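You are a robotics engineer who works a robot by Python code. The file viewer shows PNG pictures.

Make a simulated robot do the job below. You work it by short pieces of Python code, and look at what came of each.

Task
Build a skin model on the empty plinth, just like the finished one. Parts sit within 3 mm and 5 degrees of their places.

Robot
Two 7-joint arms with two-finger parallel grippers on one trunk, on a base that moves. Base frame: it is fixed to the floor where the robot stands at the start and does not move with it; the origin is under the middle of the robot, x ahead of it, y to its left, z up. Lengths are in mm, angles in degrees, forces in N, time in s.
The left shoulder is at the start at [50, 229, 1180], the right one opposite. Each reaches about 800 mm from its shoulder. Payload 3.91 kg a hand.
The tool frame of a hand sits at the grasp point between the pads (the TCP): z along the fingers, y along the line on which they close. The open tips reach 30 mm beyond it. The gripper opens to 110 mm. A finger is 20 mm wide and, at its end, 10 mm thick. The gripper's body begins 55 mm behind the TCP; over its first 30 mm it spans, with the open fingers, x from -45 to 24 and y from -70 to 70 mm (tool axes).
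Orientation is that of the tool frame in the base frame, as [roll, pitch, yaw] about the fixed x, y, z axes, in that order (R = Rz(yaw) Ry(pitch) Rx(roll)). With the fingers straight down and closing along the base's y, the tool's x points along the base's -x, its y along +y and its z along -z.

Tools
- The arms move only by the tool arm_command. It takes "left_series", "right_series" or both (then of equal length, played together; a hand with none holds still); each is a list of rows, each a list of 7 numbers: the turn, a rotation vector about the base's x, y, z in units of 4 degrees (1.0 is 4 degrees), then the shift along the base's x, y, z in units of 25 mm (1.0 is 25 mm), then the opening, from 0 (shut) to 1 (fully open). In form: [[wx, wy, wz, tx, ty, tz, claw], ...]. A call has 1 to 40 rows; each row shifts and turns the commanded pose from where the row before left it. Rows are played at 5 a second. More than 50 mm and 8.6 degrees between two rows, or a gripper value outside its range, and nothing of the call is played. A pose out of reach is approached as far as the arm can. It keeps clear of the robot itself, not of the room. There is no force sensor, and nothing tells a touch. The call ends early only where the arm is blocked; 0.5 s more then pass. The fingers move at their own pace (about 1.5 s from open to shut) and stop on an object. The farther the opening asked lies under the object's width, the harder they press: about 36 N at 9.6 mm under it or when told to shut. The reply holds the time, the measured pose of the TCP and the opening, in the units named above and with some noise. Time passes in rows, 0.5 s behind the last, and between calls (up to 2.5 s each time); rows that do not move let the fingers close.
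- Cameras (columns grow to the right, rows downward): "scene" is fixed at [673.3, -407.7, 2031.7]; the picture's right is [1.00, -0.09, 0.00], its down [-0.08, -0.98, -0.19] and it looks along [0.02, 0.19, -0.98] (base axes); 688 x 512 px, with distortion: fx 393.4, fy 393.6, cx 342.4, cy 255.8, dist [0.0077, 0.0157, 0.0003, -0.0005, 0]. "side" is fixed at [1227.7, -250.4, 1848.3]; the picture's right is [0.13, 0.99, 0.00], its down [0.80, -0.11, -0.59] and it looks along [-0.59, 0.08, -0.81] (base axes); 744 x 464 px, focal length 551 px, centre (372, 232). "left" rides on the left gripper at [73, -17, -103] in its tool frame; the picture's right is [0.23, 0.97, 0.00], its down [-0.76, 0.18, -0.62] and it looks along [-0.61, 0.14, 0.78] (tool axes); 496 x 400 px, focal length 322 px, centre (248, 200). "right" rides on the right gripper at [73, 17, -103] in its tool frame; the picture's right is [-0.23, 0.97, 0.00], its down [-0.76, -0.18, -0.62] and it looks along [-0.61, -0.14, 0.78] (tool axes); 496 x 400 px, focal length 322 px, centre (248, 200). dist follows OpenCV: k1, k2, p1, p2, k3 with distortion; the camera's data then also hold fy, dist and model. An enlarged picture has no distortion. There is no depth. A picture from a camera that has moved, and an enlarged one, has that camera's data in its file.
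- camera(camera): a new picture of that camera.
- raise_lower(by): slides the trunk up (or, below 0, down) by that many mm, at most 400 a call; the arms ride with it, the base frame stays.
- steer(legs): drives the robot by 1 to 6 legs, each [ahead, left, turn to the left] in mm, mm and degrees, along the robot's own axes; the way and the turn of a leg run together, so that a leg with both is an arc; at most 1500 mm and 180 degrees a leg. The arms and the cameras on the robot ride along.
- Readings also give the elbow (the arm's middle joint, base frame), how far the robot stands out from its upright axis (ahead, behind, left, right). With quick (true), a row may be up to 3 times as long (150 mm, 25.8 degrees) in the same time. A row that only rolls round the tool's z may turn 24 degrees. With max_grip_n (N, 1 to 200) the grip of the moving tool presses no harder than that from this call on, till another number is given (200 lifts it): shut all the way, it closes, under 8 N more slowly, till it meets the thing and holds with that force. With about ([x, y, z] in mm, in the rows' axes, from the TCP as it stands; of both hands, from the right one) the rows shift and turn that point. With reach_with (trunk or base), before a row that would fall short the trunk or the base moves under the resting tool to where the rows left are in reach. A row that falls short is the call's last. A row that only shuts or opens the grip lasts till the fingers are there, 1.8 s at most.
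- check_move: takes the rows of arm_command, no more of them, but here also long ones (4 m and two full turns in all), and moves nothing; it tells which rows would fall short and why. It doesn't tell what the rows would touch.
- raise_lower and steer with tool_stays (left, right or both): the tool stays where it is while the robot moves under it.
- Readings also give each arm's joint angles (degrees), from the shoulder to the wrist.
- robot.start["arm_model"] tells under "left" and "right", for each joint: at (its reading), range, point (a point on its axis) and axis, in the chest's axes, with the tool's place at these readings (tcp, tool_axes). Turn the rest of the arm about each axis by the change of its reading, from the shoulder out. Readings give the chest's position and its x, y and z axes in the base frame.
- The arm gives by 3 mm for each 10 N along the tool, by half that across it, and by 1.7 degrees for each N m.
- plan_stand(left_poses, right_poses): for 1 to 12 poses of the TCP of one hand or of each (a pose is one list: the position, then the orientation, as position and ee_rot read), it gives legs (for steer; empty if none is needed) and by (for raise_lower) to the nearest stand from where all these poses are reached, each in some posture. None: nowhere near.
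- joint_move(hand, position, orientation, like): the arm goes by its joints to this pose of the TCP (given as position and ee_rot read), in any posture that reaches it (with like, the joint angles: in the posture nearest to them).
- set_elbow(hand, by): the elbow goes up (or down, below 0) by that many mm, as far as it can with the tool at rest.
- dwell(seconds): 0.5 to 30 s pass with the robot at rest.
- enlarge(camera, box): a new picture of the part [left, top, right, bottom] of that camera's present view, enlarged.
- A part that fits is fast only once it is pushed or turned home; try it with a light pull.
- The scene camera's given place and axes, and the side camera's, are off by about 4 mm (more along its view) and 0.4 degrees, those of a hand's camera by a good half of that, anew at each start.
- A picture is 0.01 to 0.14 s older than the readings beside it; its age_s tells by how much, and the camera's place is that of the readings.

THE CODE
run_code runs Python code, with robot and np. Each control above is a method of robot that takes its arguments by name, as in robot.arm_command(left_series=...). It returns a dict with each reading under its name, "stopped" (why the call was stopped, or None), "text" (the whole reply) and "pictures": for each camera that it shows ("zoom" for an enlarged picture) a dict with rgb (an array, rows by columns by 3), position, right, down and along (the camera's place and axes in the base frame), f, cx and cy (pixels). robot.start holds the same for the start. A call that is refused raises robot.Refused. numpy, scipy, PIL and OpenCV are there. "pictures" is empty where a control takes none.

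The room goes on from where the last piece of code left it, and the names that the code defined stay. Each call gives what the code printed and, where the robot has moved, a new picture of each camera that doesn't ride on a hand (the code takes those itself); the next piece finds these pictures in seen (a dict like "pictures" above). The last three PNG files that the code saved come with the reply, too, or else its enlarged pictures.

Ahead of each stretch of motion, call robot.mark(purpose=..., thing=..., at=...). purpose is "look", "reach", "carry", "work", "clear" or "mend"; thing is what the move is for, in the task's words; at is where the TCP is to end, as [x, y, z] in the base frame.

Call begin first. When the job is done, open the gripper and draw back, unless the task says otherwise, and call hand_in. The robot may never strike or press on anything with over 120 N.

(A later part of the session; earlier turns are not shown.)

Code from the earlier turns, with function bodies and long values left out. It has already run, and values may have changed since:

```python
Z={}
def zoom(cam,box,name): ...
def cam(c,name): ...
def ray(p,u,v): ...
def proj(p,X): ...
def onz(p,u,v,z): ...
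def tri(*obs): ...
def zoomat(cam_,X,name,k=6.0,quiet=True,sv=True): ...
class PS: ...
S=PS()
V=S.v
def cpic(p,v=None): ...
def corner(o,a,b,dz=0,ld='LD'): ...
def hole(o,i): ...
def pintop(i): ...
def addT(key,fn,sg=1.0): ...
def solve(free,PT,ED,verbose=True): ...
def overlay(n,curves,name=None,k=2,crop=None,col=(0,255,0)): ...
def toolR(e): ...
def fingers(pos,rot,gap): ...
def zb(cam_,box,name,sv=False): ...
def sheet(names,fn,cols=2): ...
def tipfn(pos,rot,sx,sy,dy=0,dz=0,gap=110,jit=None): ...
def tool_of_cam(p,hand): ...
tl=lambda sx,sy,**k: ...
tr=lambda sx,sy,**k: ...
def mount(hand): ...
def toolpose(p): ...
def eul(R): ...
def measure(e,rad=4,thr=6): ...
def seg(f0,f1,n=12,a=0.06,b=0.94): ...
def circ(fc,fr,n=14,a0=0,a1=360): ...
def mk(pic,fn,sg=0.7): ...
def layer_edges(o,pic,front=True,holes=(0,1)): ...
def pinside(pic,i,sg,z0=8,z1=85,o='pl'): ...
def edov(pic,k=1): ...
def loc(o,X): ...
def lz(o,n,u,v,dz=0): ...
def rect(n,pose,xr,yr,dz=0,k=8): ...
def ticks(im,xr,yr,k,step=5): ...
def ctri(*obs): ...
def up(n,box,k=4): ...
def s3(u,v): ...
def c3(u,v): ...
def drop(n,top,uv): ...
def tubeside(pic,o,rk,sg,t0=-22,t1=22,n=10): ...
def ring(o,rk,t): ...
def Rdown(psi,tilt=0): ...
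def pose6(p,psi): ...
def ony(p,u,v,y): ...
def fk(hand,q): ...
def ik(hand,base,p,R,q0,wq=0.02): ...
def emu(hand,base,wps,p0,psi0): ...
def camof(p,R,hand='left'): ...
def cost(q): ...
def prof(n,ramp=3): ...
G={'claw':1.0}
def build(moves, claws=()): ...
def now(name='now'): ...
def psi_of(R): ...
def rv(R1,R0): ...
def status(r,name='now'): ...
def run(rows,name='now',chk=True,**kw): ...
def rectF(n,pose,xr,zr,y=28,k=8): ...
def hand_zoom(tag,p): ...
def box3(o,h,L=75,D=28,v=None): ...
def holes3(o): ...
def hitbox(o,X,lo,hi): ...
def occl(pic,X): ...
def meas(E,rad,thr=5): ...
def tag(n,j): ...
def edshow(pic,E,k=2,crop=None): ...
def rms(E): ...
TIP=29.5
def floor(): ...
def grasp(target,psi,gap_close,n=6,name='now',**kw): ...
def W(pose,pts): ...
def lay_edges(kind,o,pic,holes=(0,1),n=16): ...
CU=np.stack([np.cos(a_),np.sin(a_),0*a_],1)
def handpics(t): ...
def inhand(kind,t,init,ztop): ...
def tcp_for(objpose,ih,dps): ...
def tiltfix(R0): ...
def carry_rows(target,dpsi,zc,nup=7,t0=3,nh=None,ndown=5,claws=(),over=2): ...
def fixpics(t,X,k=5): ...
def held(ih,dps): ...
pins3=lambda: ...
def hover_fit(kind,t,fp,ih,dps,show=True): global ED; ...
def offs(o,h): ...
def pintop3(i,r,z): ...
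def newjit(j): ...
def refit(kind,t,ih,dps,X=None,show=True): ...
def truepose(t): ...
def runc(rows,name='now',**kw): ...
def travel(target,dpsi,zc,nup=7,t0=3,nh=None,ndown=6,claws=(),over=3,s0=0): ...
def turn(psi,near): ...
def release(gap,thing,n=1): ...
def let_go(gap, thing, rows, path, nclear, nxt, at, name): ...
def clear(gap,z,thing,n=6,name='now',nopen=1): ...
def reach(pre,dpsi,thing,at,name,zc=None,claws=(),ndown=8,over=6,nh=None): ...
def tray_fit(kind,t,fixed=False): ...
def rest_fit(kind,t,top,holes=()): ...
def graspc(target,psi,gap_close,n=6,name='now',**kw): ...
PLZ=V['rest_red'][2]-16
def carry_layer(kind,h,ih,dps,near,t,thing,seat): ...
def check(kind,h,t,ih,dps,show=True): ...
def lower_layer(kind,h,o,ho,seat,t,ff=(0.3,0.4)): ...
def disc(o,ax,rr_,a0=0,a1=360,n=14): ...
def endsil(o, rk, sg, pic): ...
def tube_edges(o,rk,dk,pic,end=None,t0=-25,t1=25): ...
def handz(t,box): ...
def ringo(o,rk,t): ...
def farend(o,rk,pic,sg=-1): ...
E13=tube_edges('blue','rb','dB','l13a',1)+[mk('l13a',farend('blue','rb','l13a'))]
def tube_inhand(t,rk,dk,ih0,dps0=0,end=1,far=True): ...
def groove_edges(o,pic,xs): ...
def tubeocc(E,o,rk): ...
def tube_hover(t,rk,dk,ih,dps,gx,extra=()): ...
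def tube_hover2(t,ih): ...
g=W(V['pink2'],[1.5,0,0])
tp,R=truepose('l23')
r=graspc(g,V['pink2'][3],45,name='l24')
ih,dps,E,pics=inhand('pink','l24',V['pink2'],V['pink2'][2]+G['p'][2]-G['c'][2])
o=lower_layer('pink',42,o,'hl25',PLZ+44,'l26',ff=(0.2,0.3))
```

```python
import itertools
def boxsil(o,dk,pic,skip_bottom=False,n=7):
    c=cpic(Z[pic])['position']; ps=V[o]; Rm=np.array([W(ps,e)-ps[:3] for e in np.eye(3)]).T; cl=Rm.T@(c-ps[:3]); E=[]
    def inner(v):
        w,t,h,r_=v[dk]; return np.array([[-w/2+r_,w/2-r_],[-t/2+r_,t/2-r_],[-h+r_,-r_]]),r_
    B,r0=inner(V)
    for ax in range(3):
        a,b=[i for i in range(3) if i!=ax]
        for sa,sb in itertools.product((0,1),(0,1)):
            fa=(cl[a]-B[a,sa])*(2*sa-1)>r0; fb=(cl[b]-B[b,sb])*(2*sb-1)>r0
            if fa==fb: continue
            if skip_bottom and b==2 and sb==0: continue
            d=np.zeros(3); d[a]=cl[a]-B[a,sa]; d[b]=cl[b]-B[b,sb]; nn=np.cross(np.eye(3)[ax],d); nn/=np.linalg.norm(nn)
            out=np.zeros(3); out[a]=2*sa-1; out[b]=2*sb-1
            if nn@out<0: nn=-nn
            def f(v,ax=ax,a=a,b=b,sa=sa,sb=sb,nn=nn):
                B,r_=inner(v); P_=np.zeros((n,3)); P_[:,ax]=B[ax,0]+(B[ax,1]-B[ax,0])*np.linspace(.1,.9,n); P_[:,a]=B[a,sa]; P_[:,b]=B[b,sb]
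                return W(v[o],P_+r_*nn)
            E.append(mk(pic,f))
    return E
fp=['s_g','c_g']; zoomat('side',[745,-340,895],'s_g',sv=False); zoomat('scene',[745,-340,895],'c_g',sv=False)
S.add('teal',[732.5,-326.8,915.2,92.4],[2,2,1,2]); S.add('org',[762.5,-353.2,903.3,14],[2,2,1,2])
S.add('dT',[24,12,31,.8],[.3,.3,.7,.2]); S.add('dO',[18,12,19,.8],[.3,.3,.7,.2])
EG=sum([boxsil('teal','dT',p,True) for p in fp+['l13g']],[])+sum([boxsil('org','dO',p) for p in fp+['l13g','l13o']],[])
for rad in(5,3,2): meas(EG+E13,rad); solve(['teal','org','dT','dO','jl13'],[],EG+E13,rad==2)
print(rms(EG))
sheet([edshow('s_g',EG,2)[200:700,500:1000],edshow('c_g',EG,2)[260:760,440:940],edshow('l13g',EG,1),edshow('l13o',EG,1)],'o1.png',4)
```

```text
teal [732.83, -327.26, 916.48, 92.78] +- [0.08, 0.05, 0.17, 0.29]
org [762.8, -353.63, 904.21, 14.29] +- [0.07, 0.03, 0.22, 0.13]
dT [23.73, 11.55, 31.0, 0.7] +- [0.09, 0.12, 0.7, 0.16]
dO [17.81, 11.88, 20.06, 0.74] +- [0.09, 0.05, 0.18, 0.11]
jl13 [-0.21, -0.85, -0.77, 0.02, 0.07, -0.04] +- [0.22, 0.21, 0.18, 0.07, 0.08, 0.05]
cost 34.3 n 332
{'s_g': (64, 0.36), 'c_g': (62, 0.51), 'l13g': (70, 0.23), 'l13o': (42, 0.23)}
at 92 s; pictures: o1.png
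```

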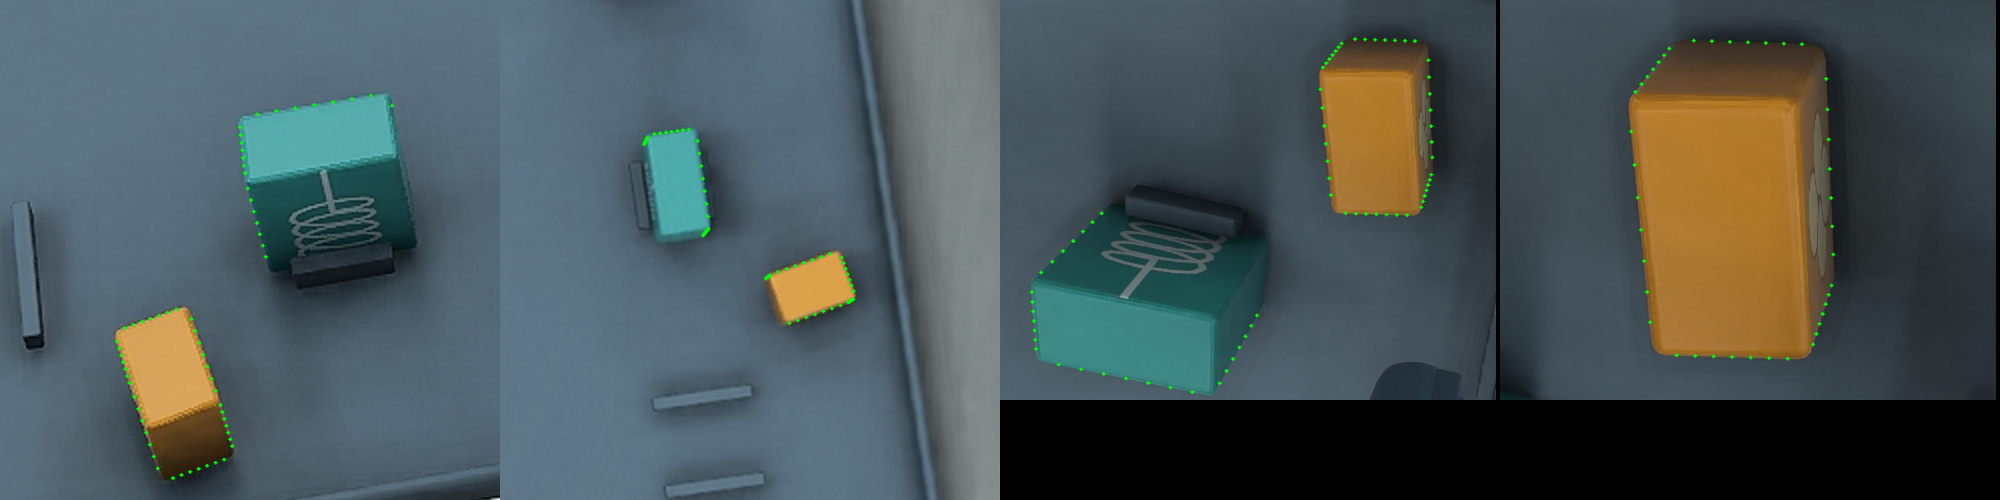

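```python
V['dT']=np.array([23.8,11.8,32,.75]); V['dO']=np.array([17.8,11.8,20,.75])
r=runc(build([(0,2,[-0.6,-0.45,-0.9],None)]),chk=False)
r=clear(66,1050,'pink dermis layer',n=5)
pre=np.r_[V['teal'][:2],V['teal'][2]+14+TIP]
r=reach(pre,turn(V['teal'][3],0),'teal sweat gland',[pre[0],pre[1],V['teal'][2]-6.5+TIP],'l27',claws=[(1,8,24)],ndown=8,over=3)
Ep,fp=rest_fit('pink','r5',PLZ+86)
def gland_pre(o,dk,t):
    j=newjit('j'+t); zb('left',[170,60,330,189],t+'a'); tag(t+'a',j)
    E=boxsil(o,dk,t+'a',True)
    for rad in(14,5,3): meas(E,rad); solve([j],[],E,False)
    tp,R=truepose(t); print('true TCP',np.round(tp,2).tolist(),round(psi_of(R),2),rms(E)); return tp,R,E
tp,R,E=gland_pre('teal','dT','l27')
sheet([edshow('l27a',E,1),'l27']+[edshow(p,Ep,1) for p in fp],'o1.png')
```

```text
t 92.6 stop None TCP [790.43, 169.81, 993.37] psi 93.55 lean [0.13, 0.14] read [789.1, 169.8, 993.2] gap 56.1 q [58, 90, -59, 53, -90, 90, 94] elbow [487.4, 151.3, 1186.9] chest [101.1, -225.1, 1185.8]
   expected [789.39, 170.16, 992.77] 93.46
t 94.9 stop None TCP [789.59, 171.71, 1048.47] psi 93.53 lean [0.07, 0.2] read [789.2, 171.8, 1049.2] gap 66.2 q [66, 88, -51, 51, -100, 101, 93] elbow [493.0, 148.8, 1187.5] chest [100.8, -225.3, 1185.8]
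   expected [789.39, 170.16, 1050.0] 93.46
t 99.4 stop None TCP [734.26, -327.15, 959.67] psi 92.71 lean [-0.15, 0.06] read [734.0, -327.0, 958.1] gap 24.6 q [71, 41, -64, 71, -108, 97, 156] elbow [580.7, -71.0, 1118.5] chest [99.8, -224.6, 1189.7]
   expected [732.83, -327.26, 959.98] 92.78
pink rests at [789.52, 168.2, 991.87, 93.84, -0.06, -0.05] local [0.0, -0.14, 86.24] {'s_r5': (48, 0.05), 'c_r5': (47, 0.22)}
true TCP [733.56, -327.17, 960.35] 92.69 {'l27a': (25, 0.6)}
at 99 s; pictures: scene, side, o1.png
```

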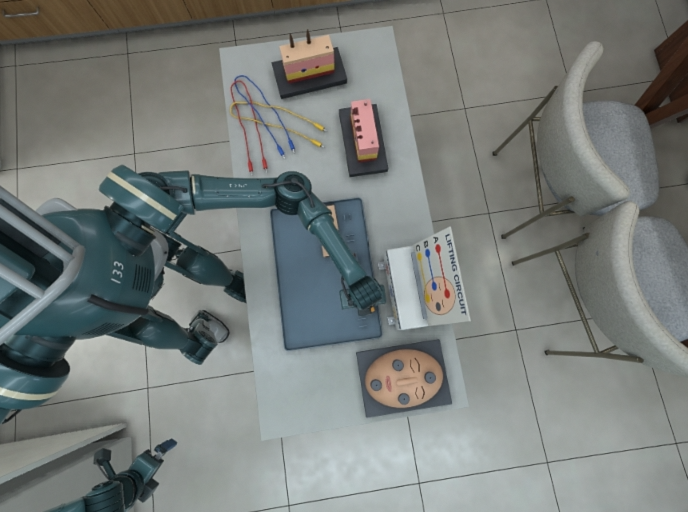

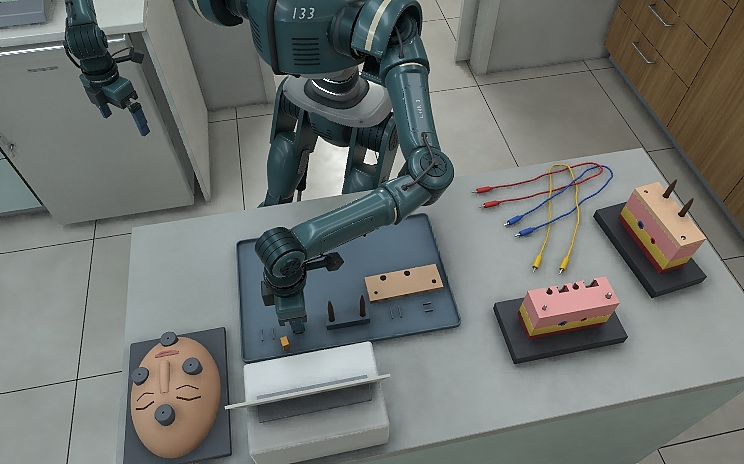

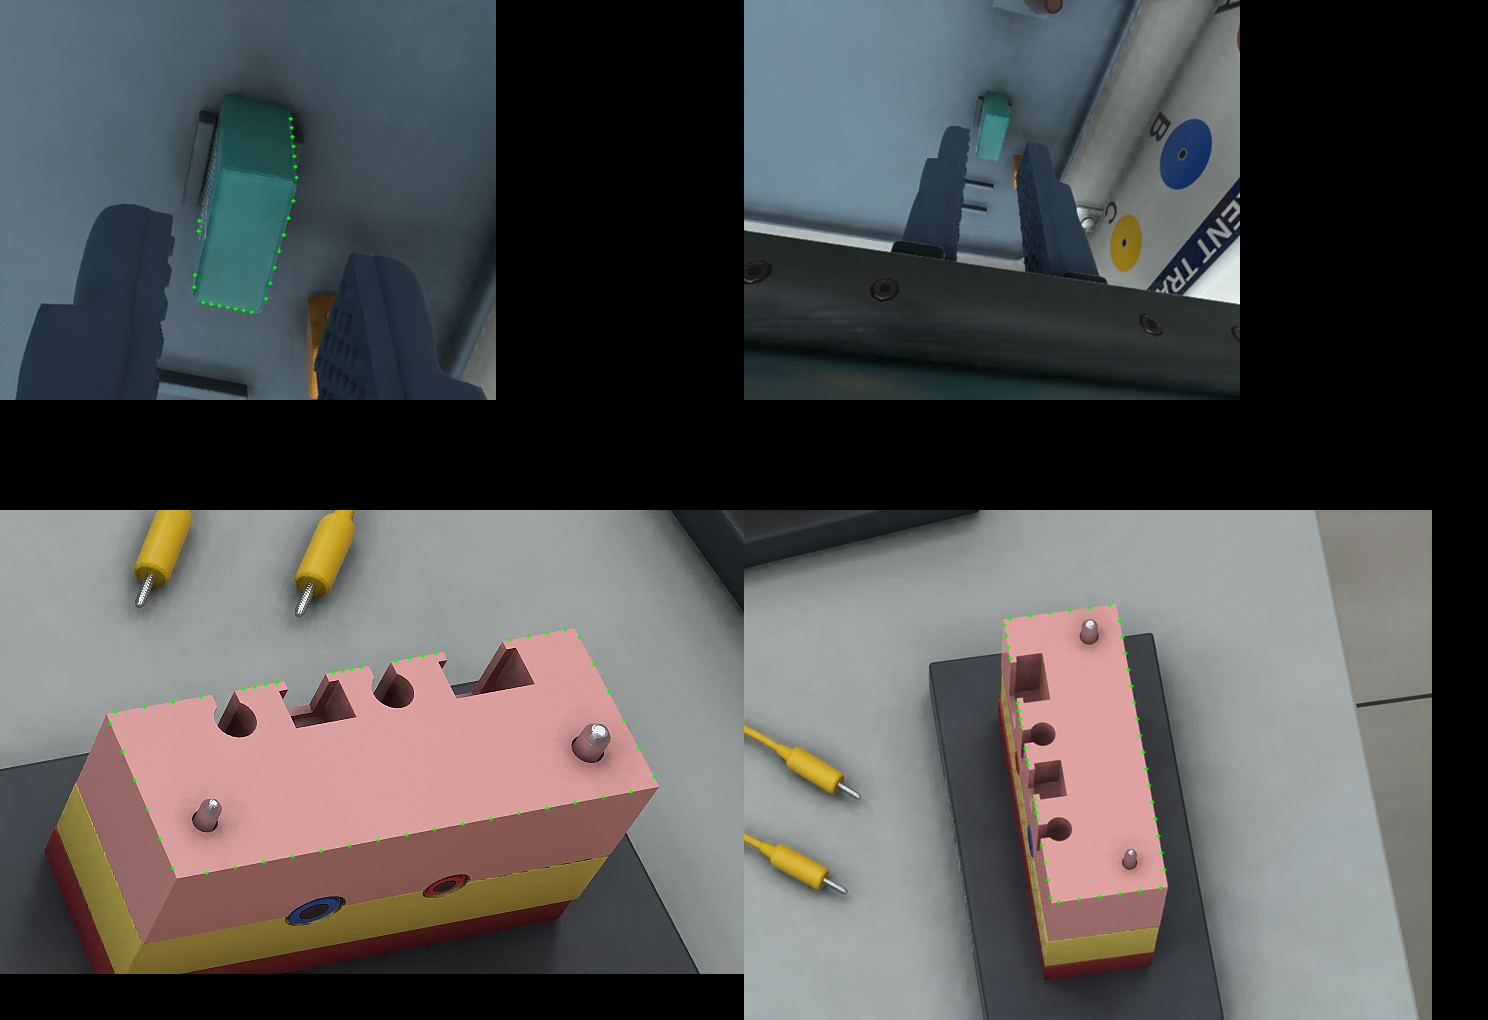

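```python
PINK=V['rest_pink'][:4].copy()
G['c'],G['psi']=np.array([733.6,-327.1,959.7]),92.7
g=np.r_[V['teal'][:2],916.2-7+TIP]
r=graspc(g,V['teal'][3],4,n=5,name='l28')
zb('left',[190,85,314,185],'l28a'); newjit('jl28'); tag('l28a','jl28')
zoomat('side',g-[0,0,35],'s_l28',sv=False); tag('s_l28',None)
def gbox(o,dk):
    w,t,h,_=V[dk]; B=box3(V[o],h,w/2,t/2); return B+[np.array([B[0][i],B[1][i]]) for i in range(4)]
sheet([overlay('l28a',gbox('teal','dT'),k=2),overlay('s_l28',gbox('teal','dT'),k=2,crop=(200,60,560,400))],'o1.png')
```

```text
t 101.7 stop None TCP [732.22, -326.44, 938.81] psi 92.7 lean [-0.22, 0.01] read [732.5, -326.5, 939.0] gap 10.8 q [69, 41, -64, 70, -108, 95, 156] elbow [580.6, -70.5, 1109.7] chest [99.8, -224.6, 1189.7]
   expected [732.83, -327.26, 938.7] 92.78
at 102 s; pictures: scene, side, o1.png
```

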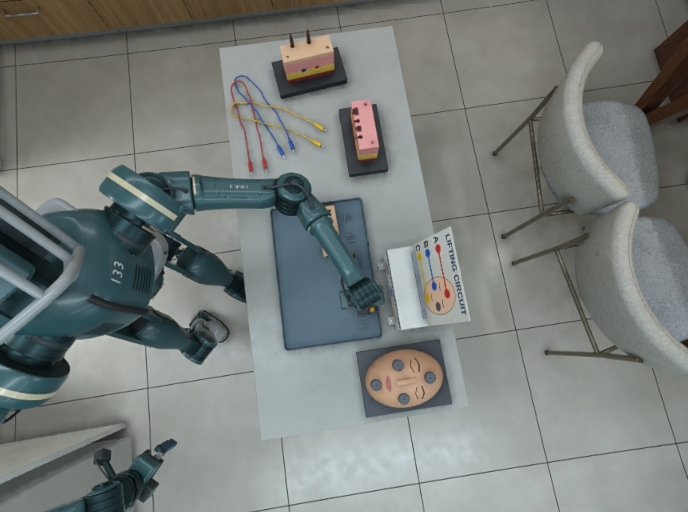

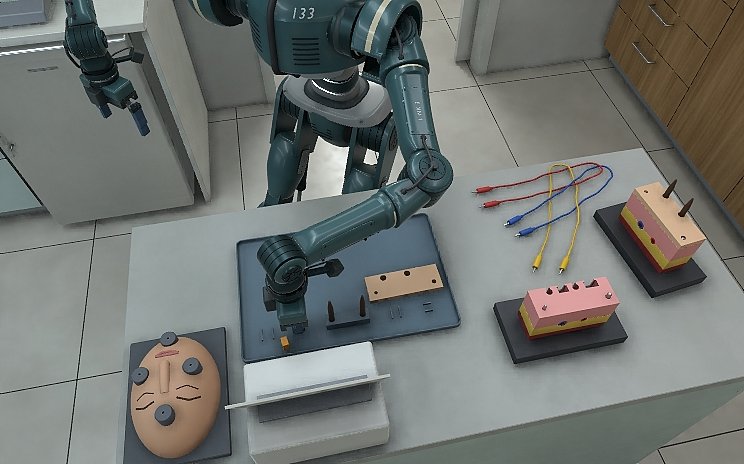

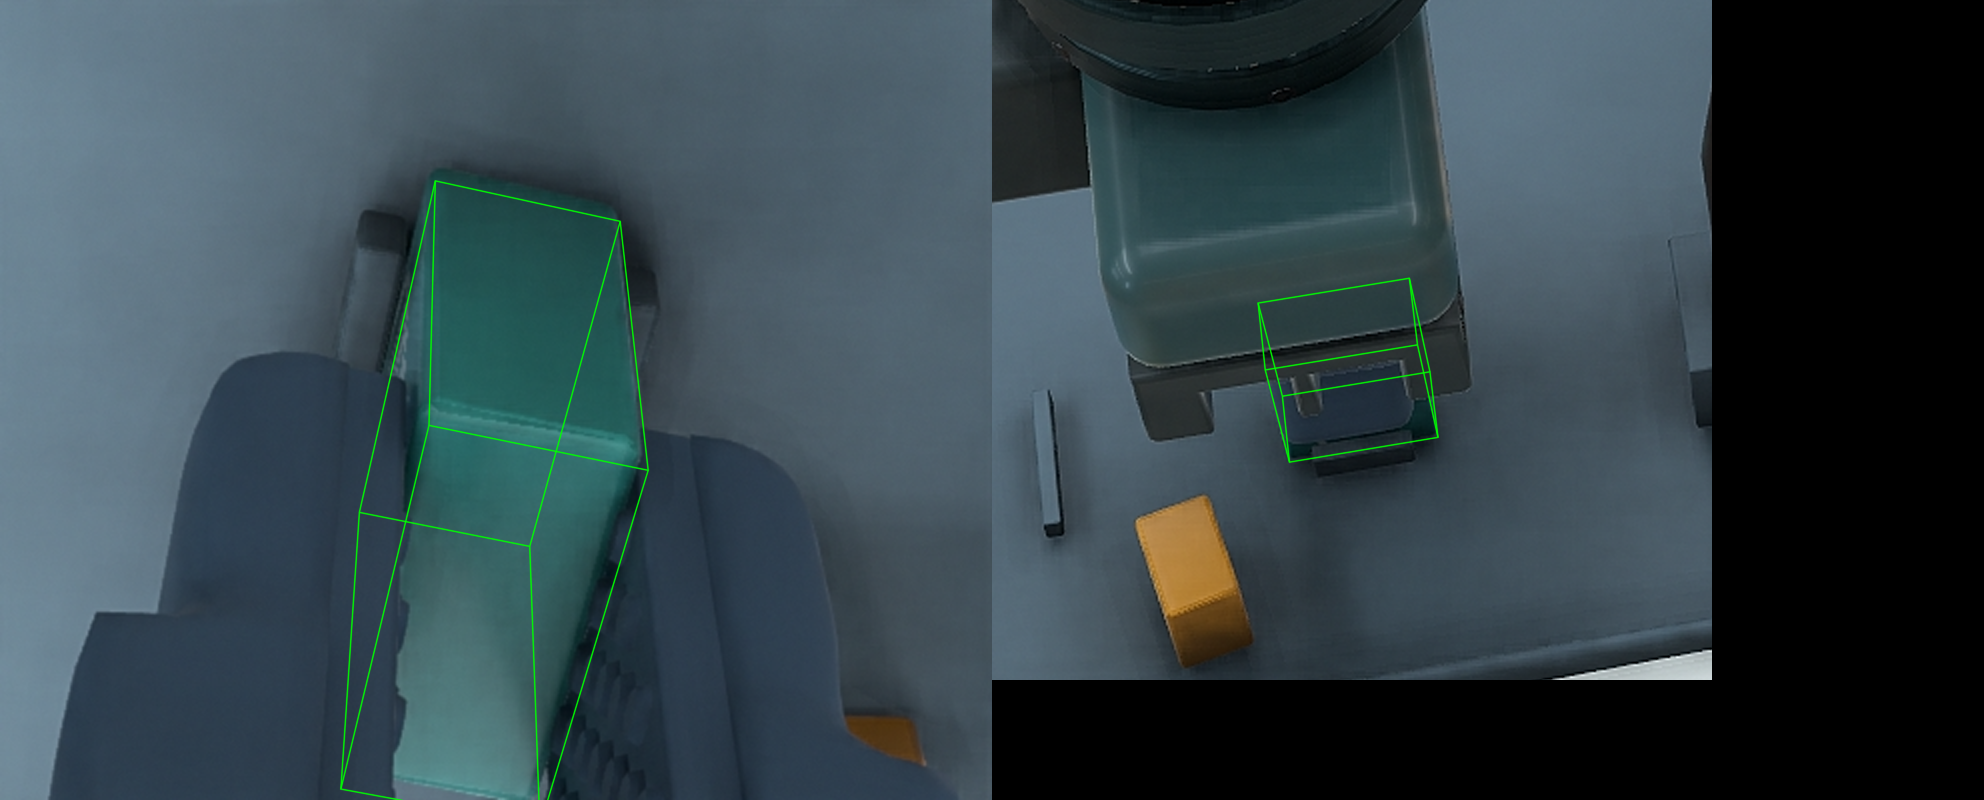

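```python
ihT=np.array([-0.2,0,22.6]); pockT=W(PINK,[42,18.5,0])
G['c']=np.array([732.5,-326.9,938.8]); G['psi']=92.72
hov=pockT+[0,0,4+32]-Rdown(PINK[3])@ihT
rows,path=travel(hov,turn(PINK[3],0),1074,nup=7,t0=4,ndown=4,over=2); print(path[3:9],path[-6:])
robot.mark(purpose='carry',thing='teal sweat gland into the large pocket of the pink layer',at=[float(hov[0]),float(hov[1]),float(PINK[2]+30.3)])
r=runc(rows,'l29')
def pockets(pic,o='pk'):
    E=[]
    L=lambda a,b,n=5:mk(pic,seg(lambda v,a=a:W(v[o],[*a,0]),lambda v,b=b:W(v[o],[*b,0]),n,.15,.85))
    for x0,x1 in((29.5,54.5),(-21.5,-2.5)): E+=[L((x0,12),(x1,12)),L((x0,12),(x0,25)),L((x1,12),(x1,25))]
    for x in(12,-38): E.append(mk(pic,(lambda x:lambda v:W(v[o],np.array([x,18.5,0])+6.15*CU[[9,10,11,12,13,14,0,1]][[7,6,5,4,3,2,1,0]]))(x)))
    return E
def boxocc(E,o,dk):
    w,t,h,_=V[dk]
    for e in E:
        X=e['fn'](V); e['ok']&=~hitbox(loc(V[o][:4],cpic(Z[e['pic']])['position']),loc(V[o][:4],X),[-w/2-1,-t/2-1,-h-1],[w/2+1,t/2+1,1])
V['pk']=V['rest_pink'].copy()
def gland_hover(t,dk,ih,px,dps=0):
    o='h'+t; j=newjit('j'+t)
    for sfx,box in(('a',[170,20,420,222]),('b',[205,80,329,180])): zb('left',box,t+sfx); tag(t+sfx,j)
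    fp=fixpics(t,W(PINK,[px,10,8]),k=6)
    S.add(o,np.r_[G['p']+G['R']@ih,psi_of(G['R'])+dps,0,0],[1.5,1.5,1,.7,.7,.7])
    Ey=lay_edges('pink','pk',t+'a',())+pockets(t+'a')
    for rad in(7,3): meas(Ey,rad); boxocc(Ey,o,dk); solve([j],[],Ey,False)
    tp,R=truepose(t); S.add(o,np.r_[tp+R@ih,psi_of(R)+dps,0,0],[1,.5,1,.7,.7,.7])
    Eg=sum([boxsil(o,dk,p) for p in[t+'b']+fp],[])
    for rad in(7,3,2.5): meas(Eg,rad); meas(Ey,2.5); boxocc(Ey,o,dk); solve([o,j],[],Eg+Ey,False)
    b=loc(PINK,W(V[o],[0,0,-V[dk][2]])); tp,R=truepose(t)
    print('gland bottom minus pocket',np.round(b-[px,18.5,0],2).tolist(),'yaw err',round((V[o][3]-PINK[3]+90)%180-90,2),'tilts',np.round(V[o][4:],2).tolist(),rms(Eg+Ey))
    print('true TCP',np.round(tp,2).tolist(),round(psi_of(R),2),'in hand',np.round(R.T@(V[o][:3]-tp),2).tolist())
    sheet([edshow(p,Eg+Ey,2)[200:800,450:1150] for p in fp]+[edshow(p,Eg+Ey,2) for p in[t+'a',t+'b']],'o1.png'); return b-[px,18.5,0],tp,R
b,tp,R=gland_hover('l29','dT',ihT,42)
```

```text
[[ 732.5 -326.9 1021.9]
 [ 732.8 -322.  1051.4]
 [ 734.3 -299.8 1069.9]
 [ 736.7 -264.3 1074. ]
 [ 739.2 -227.  1074. ]
 [ 741.7 -189.6 1074. ]] [[ 764.1  146.5 1074. ]
 [ 766.4  181.9 1074. ]
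 [ 767.9  204.1 1071.5]
 [ 768.2  209.1 1062.2]
 [ 768.2  209.1 1052.9]
 [ 768.2  209.1 1050.5]]
t 106.6 stop None TCP [768.04, 206.93, 1050.07] psi 93.93 lean [-0.01, 0.18] read [767.8, 208.5, 1049.6] gap 10.8 q [74, 93, -63, 51, -96, 99, 90] elbow [473.4, 165.3, 1191.3] chest [100.4, -225.7, 1185.3]
   expected [768.23, 209.06, 1050.47] 93.84
gland bottom minus pocket [-0.1, -0.11, 3.94] yaw err -0.2 tilts [-0.01, -0.64] {'l29b': (18, 0.52), 's_l29': (19, 0.4), 'c_l29': (14, 0.21), 'l29a': (21, 0.12)}
true TCP [768.44, 207.74, 1049.0] 93.96 in hand [0.6, -0.0, 21.2]
at 107 s; pictures: scene, side, o1.png
```

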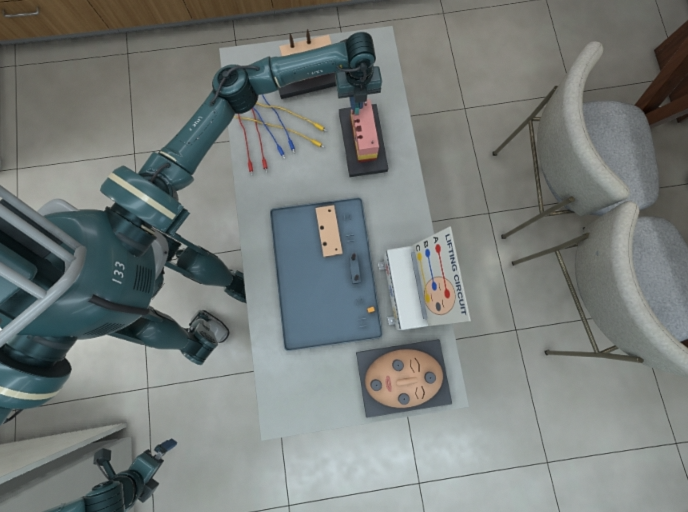

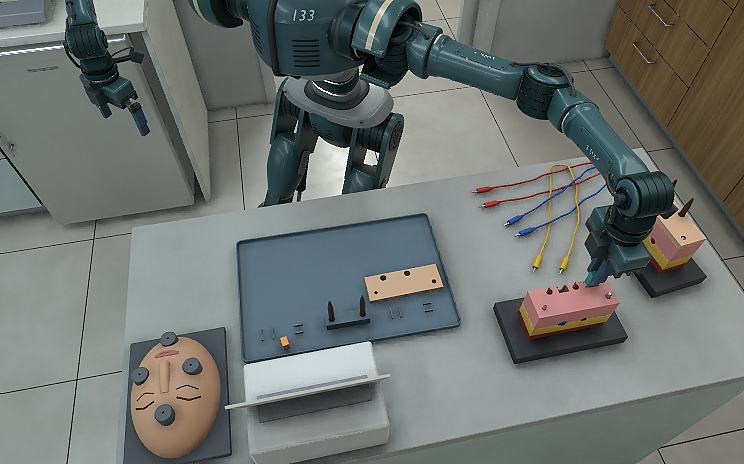

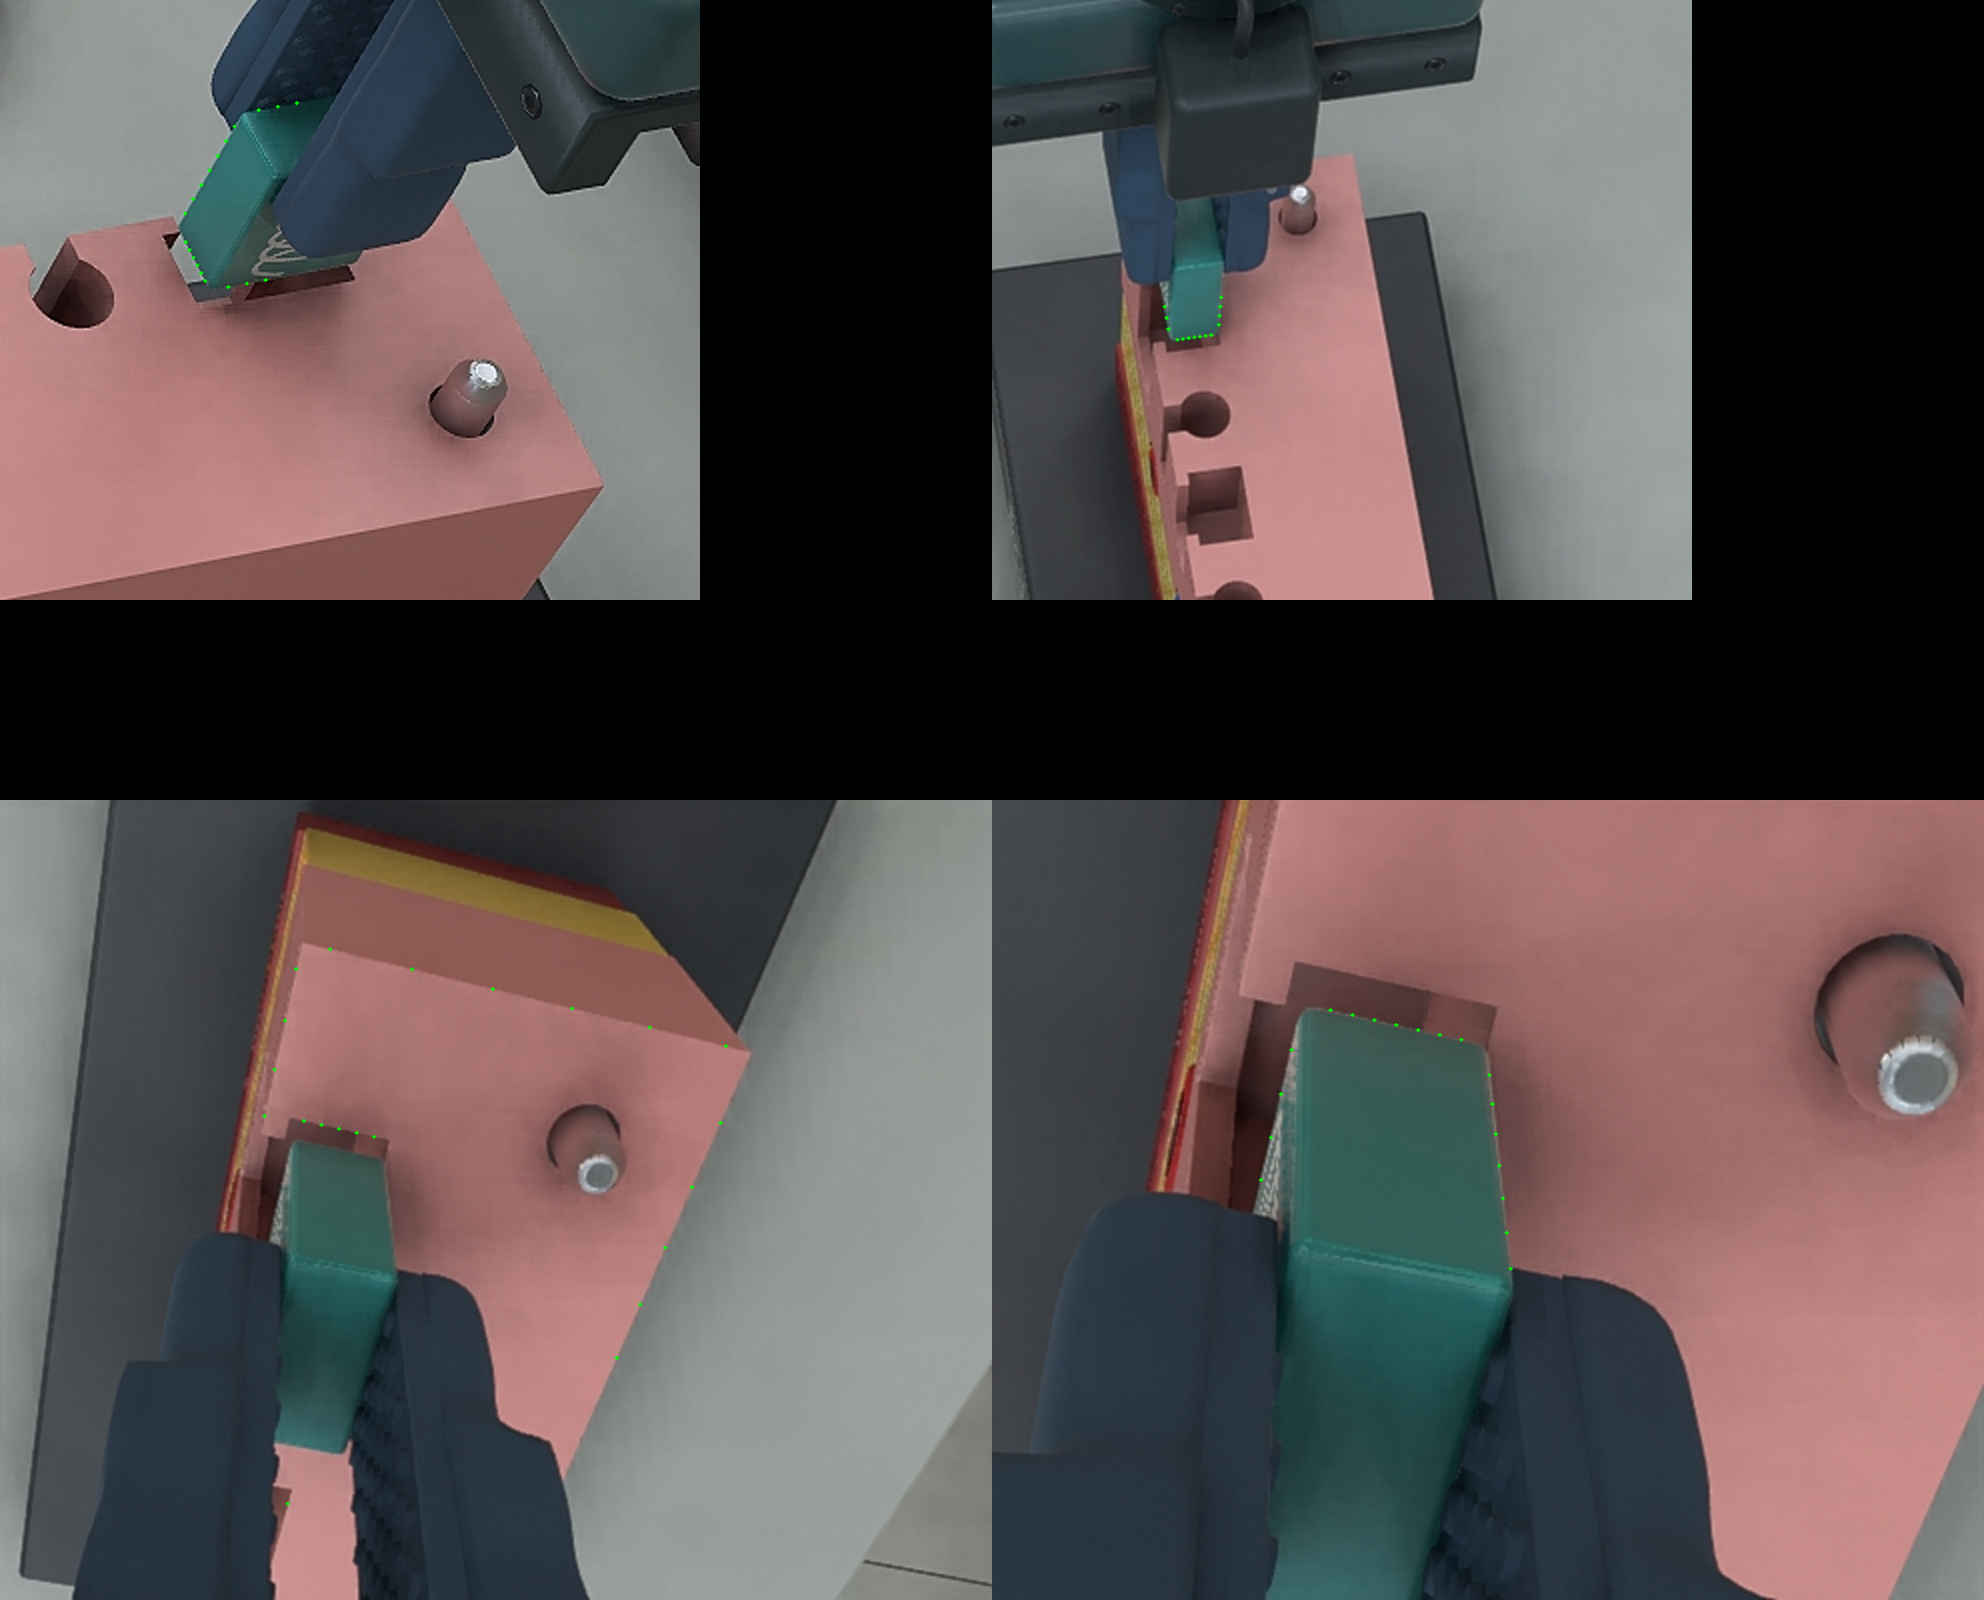

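```python
G['c'],G['psi']=tp,psi_of(R)
def insert(b,dz,t,slow=7):
    d=W(PINK,[-b[0],-b[1],0])-PINK[:3]
    return runc(build([(0,2,[d[0],d[1],0],None),(0,6,[0,0,-slow],None),(4,6,[0,0,dz+slow],None)]),t)
r=insert(b,PINK[2]+0.7+29.6-1049.2,'l30')
zb('left',[190,60,370,205],'l30a'); fp=fixpics('l30',W(PINK,[42,10,8]),k=6)
sheet([np.asarray(Z['l30a']['rgb']).astype('uint8')]+[np.asarray(Z[p]['rgb']).astype('uint8')[50:450,150:646] for p in fp],'o1.png',3)
```

```text
t 109.0 stop None TCP [768.88, 207.33, 1022.4] psi 94.01 lean [-0.05, 0.22] read [767.4, 208.3, 1021.7] gap 10.8 q [71, 94, -67, 52, -91, 94, 91] elbow [468.6, 169.5, 1192.3] chest [100.4, -225.7, 1185.3]
   expected [768.32, 207.82, 1021.97] 93.96
at 109 s; pictures: scene, side, o1.png
```

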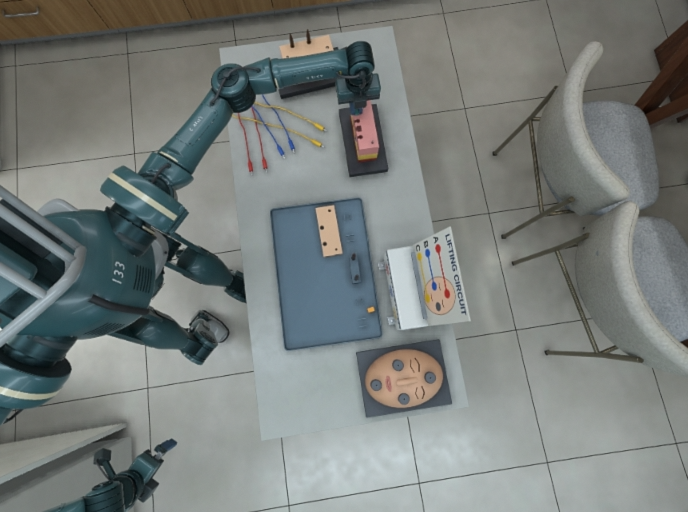

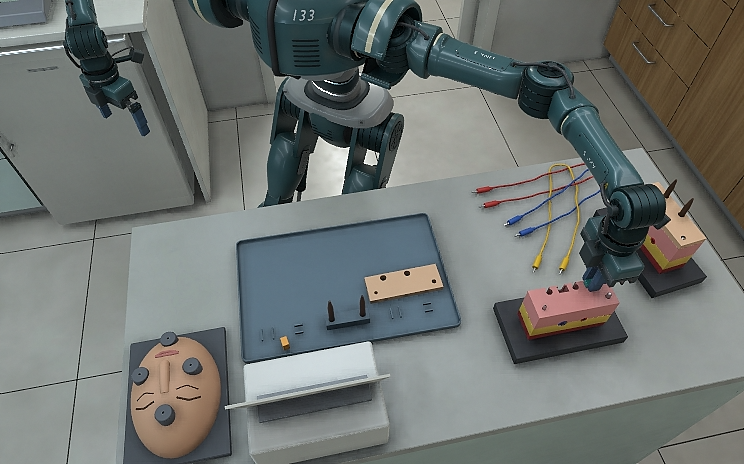

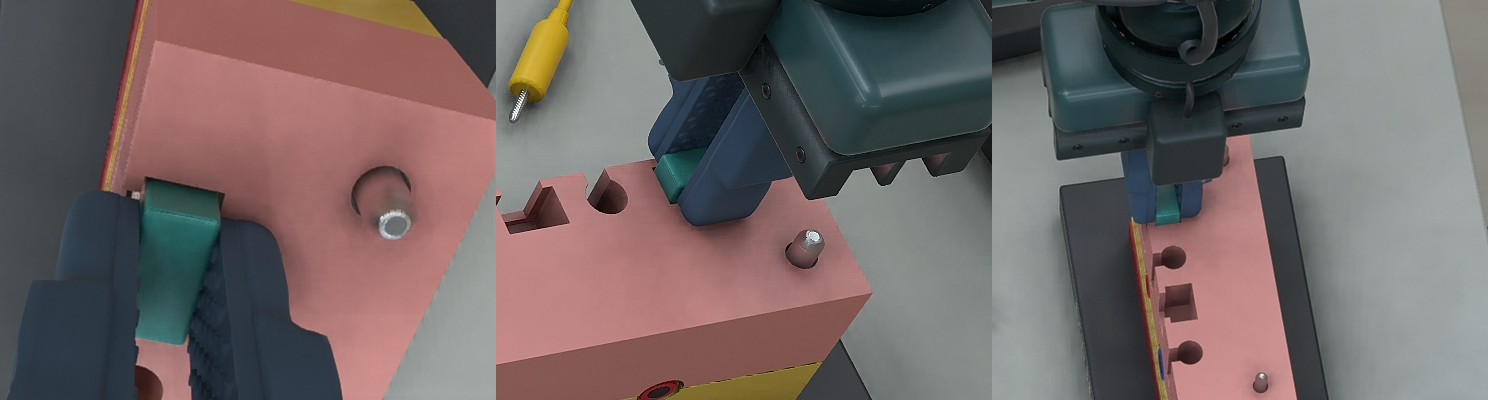

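```python
r=clear(22,1056,'teal sweat gland',n=4,nopen=2,name='l31')
zb('left',[190,30,370,175],'l31a')
pre=np.r_[V['org'][:2],V['org'][2]+14+TIP]
r=reach(pre,turn(V['org'][3],-80),'orange sebaceous gland',[pre[0],pre[1],V['org'][2]-6+TIP],'l32',ndown=8,over=3)
def gland_pre(o,dk,t):
    j=newjit('j'+t); zb('left',[170,60,330,189],t+'a'); tag(t+'a',j)
    E=boxsil(o,dk,t+'a',False)
    for rad in(14,5,3): meas(E,rad,3); solve([j],[],E,False)
    tp,R=truepose(t); print('true TCP',np.round(tp,2).tolist(),round(psi_of(R),2),rms(E)); return tp,R,E
tp,R,E=gland_pre('org','dO','l32')
fp=fixpics('r6',W(PINK,[20,10,0]),k=6)
sheet([edshow('l32a',E,1),'l31a']+fp,'o1.png')
```

```text
t 110.7 stop None TCP [768.17, 208.85, 1058.66] psi 93.98 lean [-0.03, 0.19] read [768.6, 209.7, 1056.7] gap 22.3 q [74, 93, -61, 51, -98, 101, 90] elbow [476.3, 165.2, 1194.1] chest [100.4, -225.6, 1185.3]
   expected [768.32, 207.82, 1056.0] 93.96
t 115.6 stop None TCP [763.29, -353.73, 949.19] psi 14.29 lean [-0.07, 0.32] read [762.8, -352.6, 949.0] gap 22.3 q [78, 34, -73, 55, -104, 92, 72] elbow [584.4, -112.2, 1133.4] chest [100.8, -225.9, 1184.9]
   expected [762.8, -353.63, 947.71] 14.29
true TCP [763.25, -353.76, 949.45] 14.26 {'l32a': (39, 0.45)}
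at 116 s; pictures: scene, side, o1.png
```

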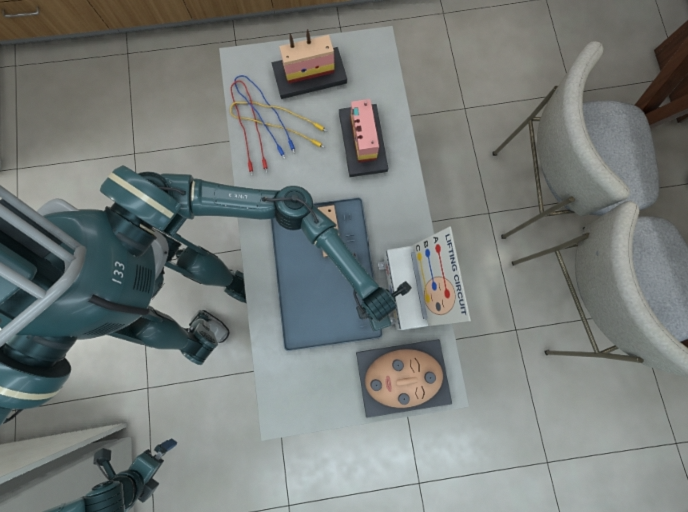

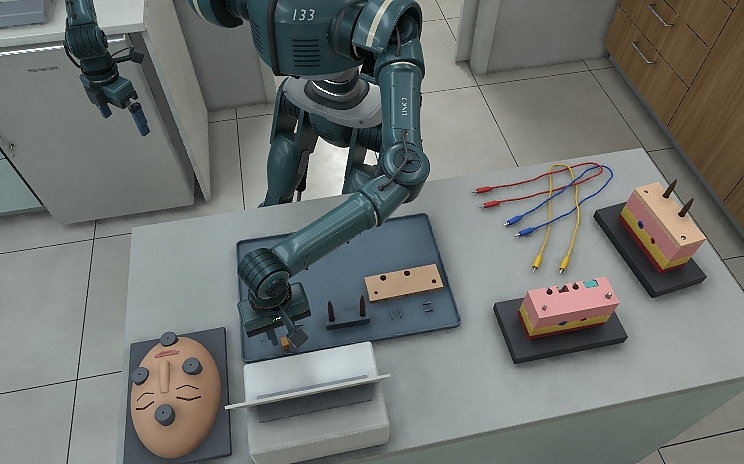

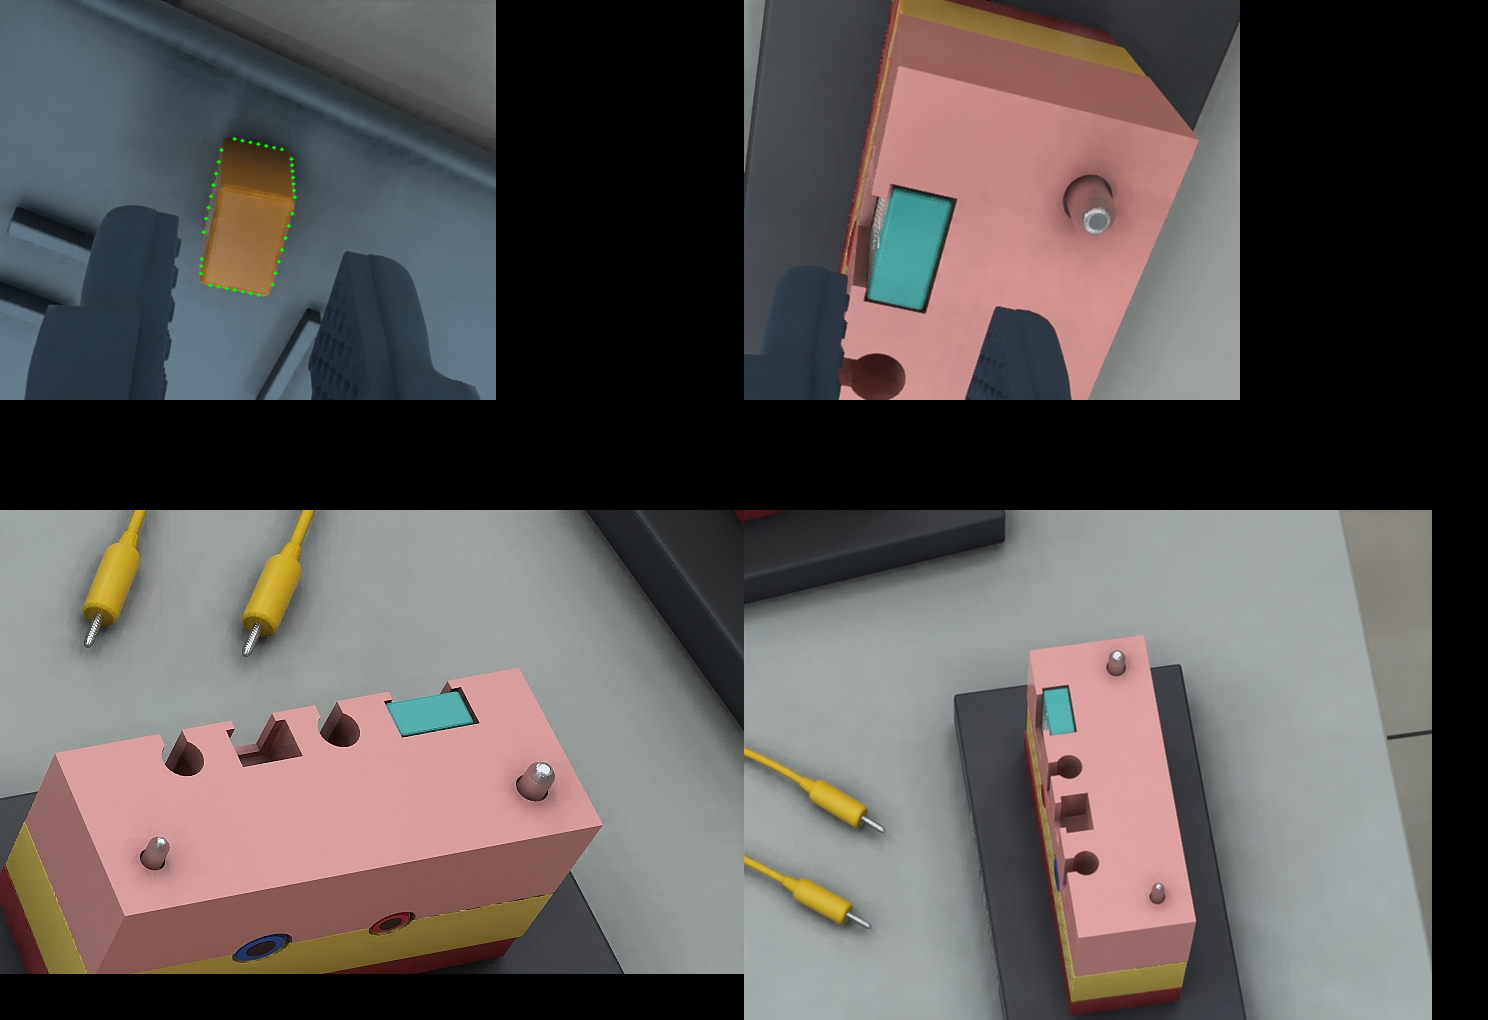

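```python
zb('left',[205,85,288,152],'l32b'); tag('l32b','jl32')
ps=V['org'].copy()
a=rectF('l32b',ps,(-12,12),(-23,2),y=5.9,k=16); b_=rectF('l13o',ps,(-12,12),(-23,2),y=-5.9,k=16)
sheet(['l32b',np.clip(a.astype(float)*1.5,0,255).astype('uint8'),b_],'o1.png',3)
```

```text
at 116 s; pictures: o1.png
```

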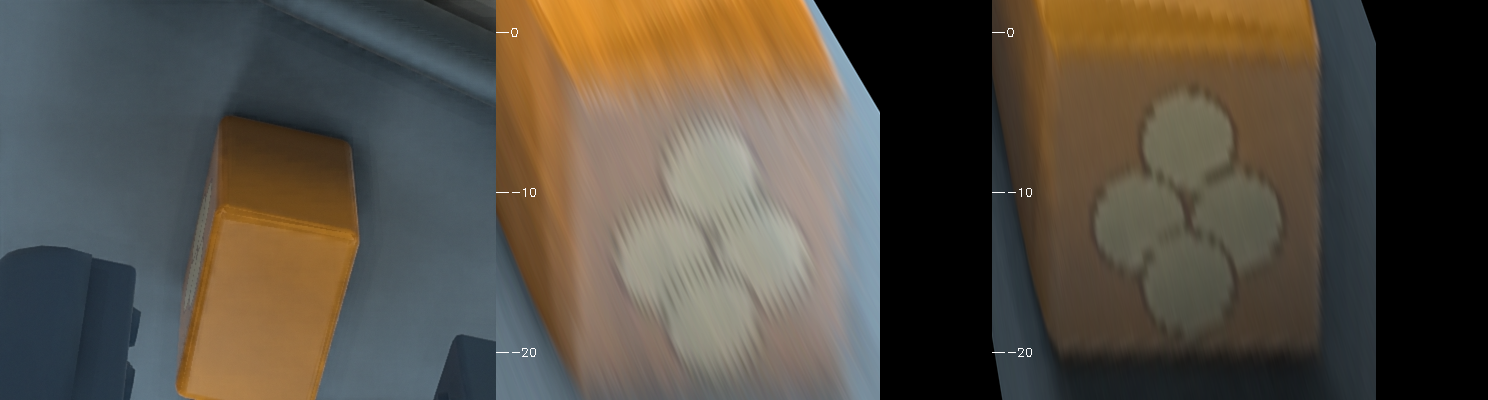

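```python
G['c'],G['psi']=tp,psi_of(R)
g=np.r_[V['org'][:2],V['org'][2]-6+TIP]
r=graspc(g,V['org'][3],4,n=5,name='l33')
zb('left',[205,80,329,180],'l33a',True)
if 9.5<r['left_finger_gap']<13:
    ihO=np.array([0,0,23.5]); pockO=W(PINK,[-12,18.5,0])
    hov=pockO+[0,0,4+20]-Rdown(PINK[3])@ihO
    rows,path=travel(hov,turn(PINK[3],80),1064,nup=7,t0=4,ndown=4,over=2); print(path[3:9])
    robot.mark(purpose='carry',thing='orange sebaceous gland into the small pocket of the pink layer',at=[float(hov[0]),float(hov[1]),float(PINK[2]+30.3)])
    r=runc(rows,'l34')
    b,tp,R=gland_hover('l34','dO',ihO,-12)
```

```text
t 117.9 stop None TCP [762.21, -352.77, 926.6] psi 14.27 lean [0.0, 0.17] read [762.2, -352.6, 926.0] gap 11.1 q [76, 34, -74, 55, -104, 90, 71] elbow [584.0, -110.8, 1125.2] chest [100.8, -226.0, 1184.9]
   expected [762.8, -353.63, 927.71] 14.29
[[ 762.8 -353.6 1011.5]
 [ 762.9 -348.6 1041.3]
 [ 763.3 -326.  1059.9]
 [ 763.9 -289.8 1064. ]
 [ 764.6 -251.7 1064. ]
 [ 765.3 -213.6 1064. ]]
t 122.6 stop None TCP [771.53, 156.64, 1036.78] psi 93.92 lean [-0.18, 0.36] read [771.1, 157.3, 1037.2] gap 11.1 q [72, 94, -65, 62, -93, 97, 100] elbow [472.5, 167.0, 1195.3] chest [100.9, -226.0, 1184.9]
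   expected [771.87, 154.98, 1039.37] 93.84
gland bottom minus pocket [2.02, 0.68, 3.13] yaw err -0.4 tilts [-0.54, 0.28] {'l34b': (25, 0.68), 's_l34': (10, 0.11), 'c_l34': (14, 0.15), 'l34a': (35, 0.3)}
true TCP [771.17, 155.98, 1036.98] 93.86 in hand [0.93, -0.18, 21.99]
at 123 s; pictures: scene, side, l33a.png, o1.png
```

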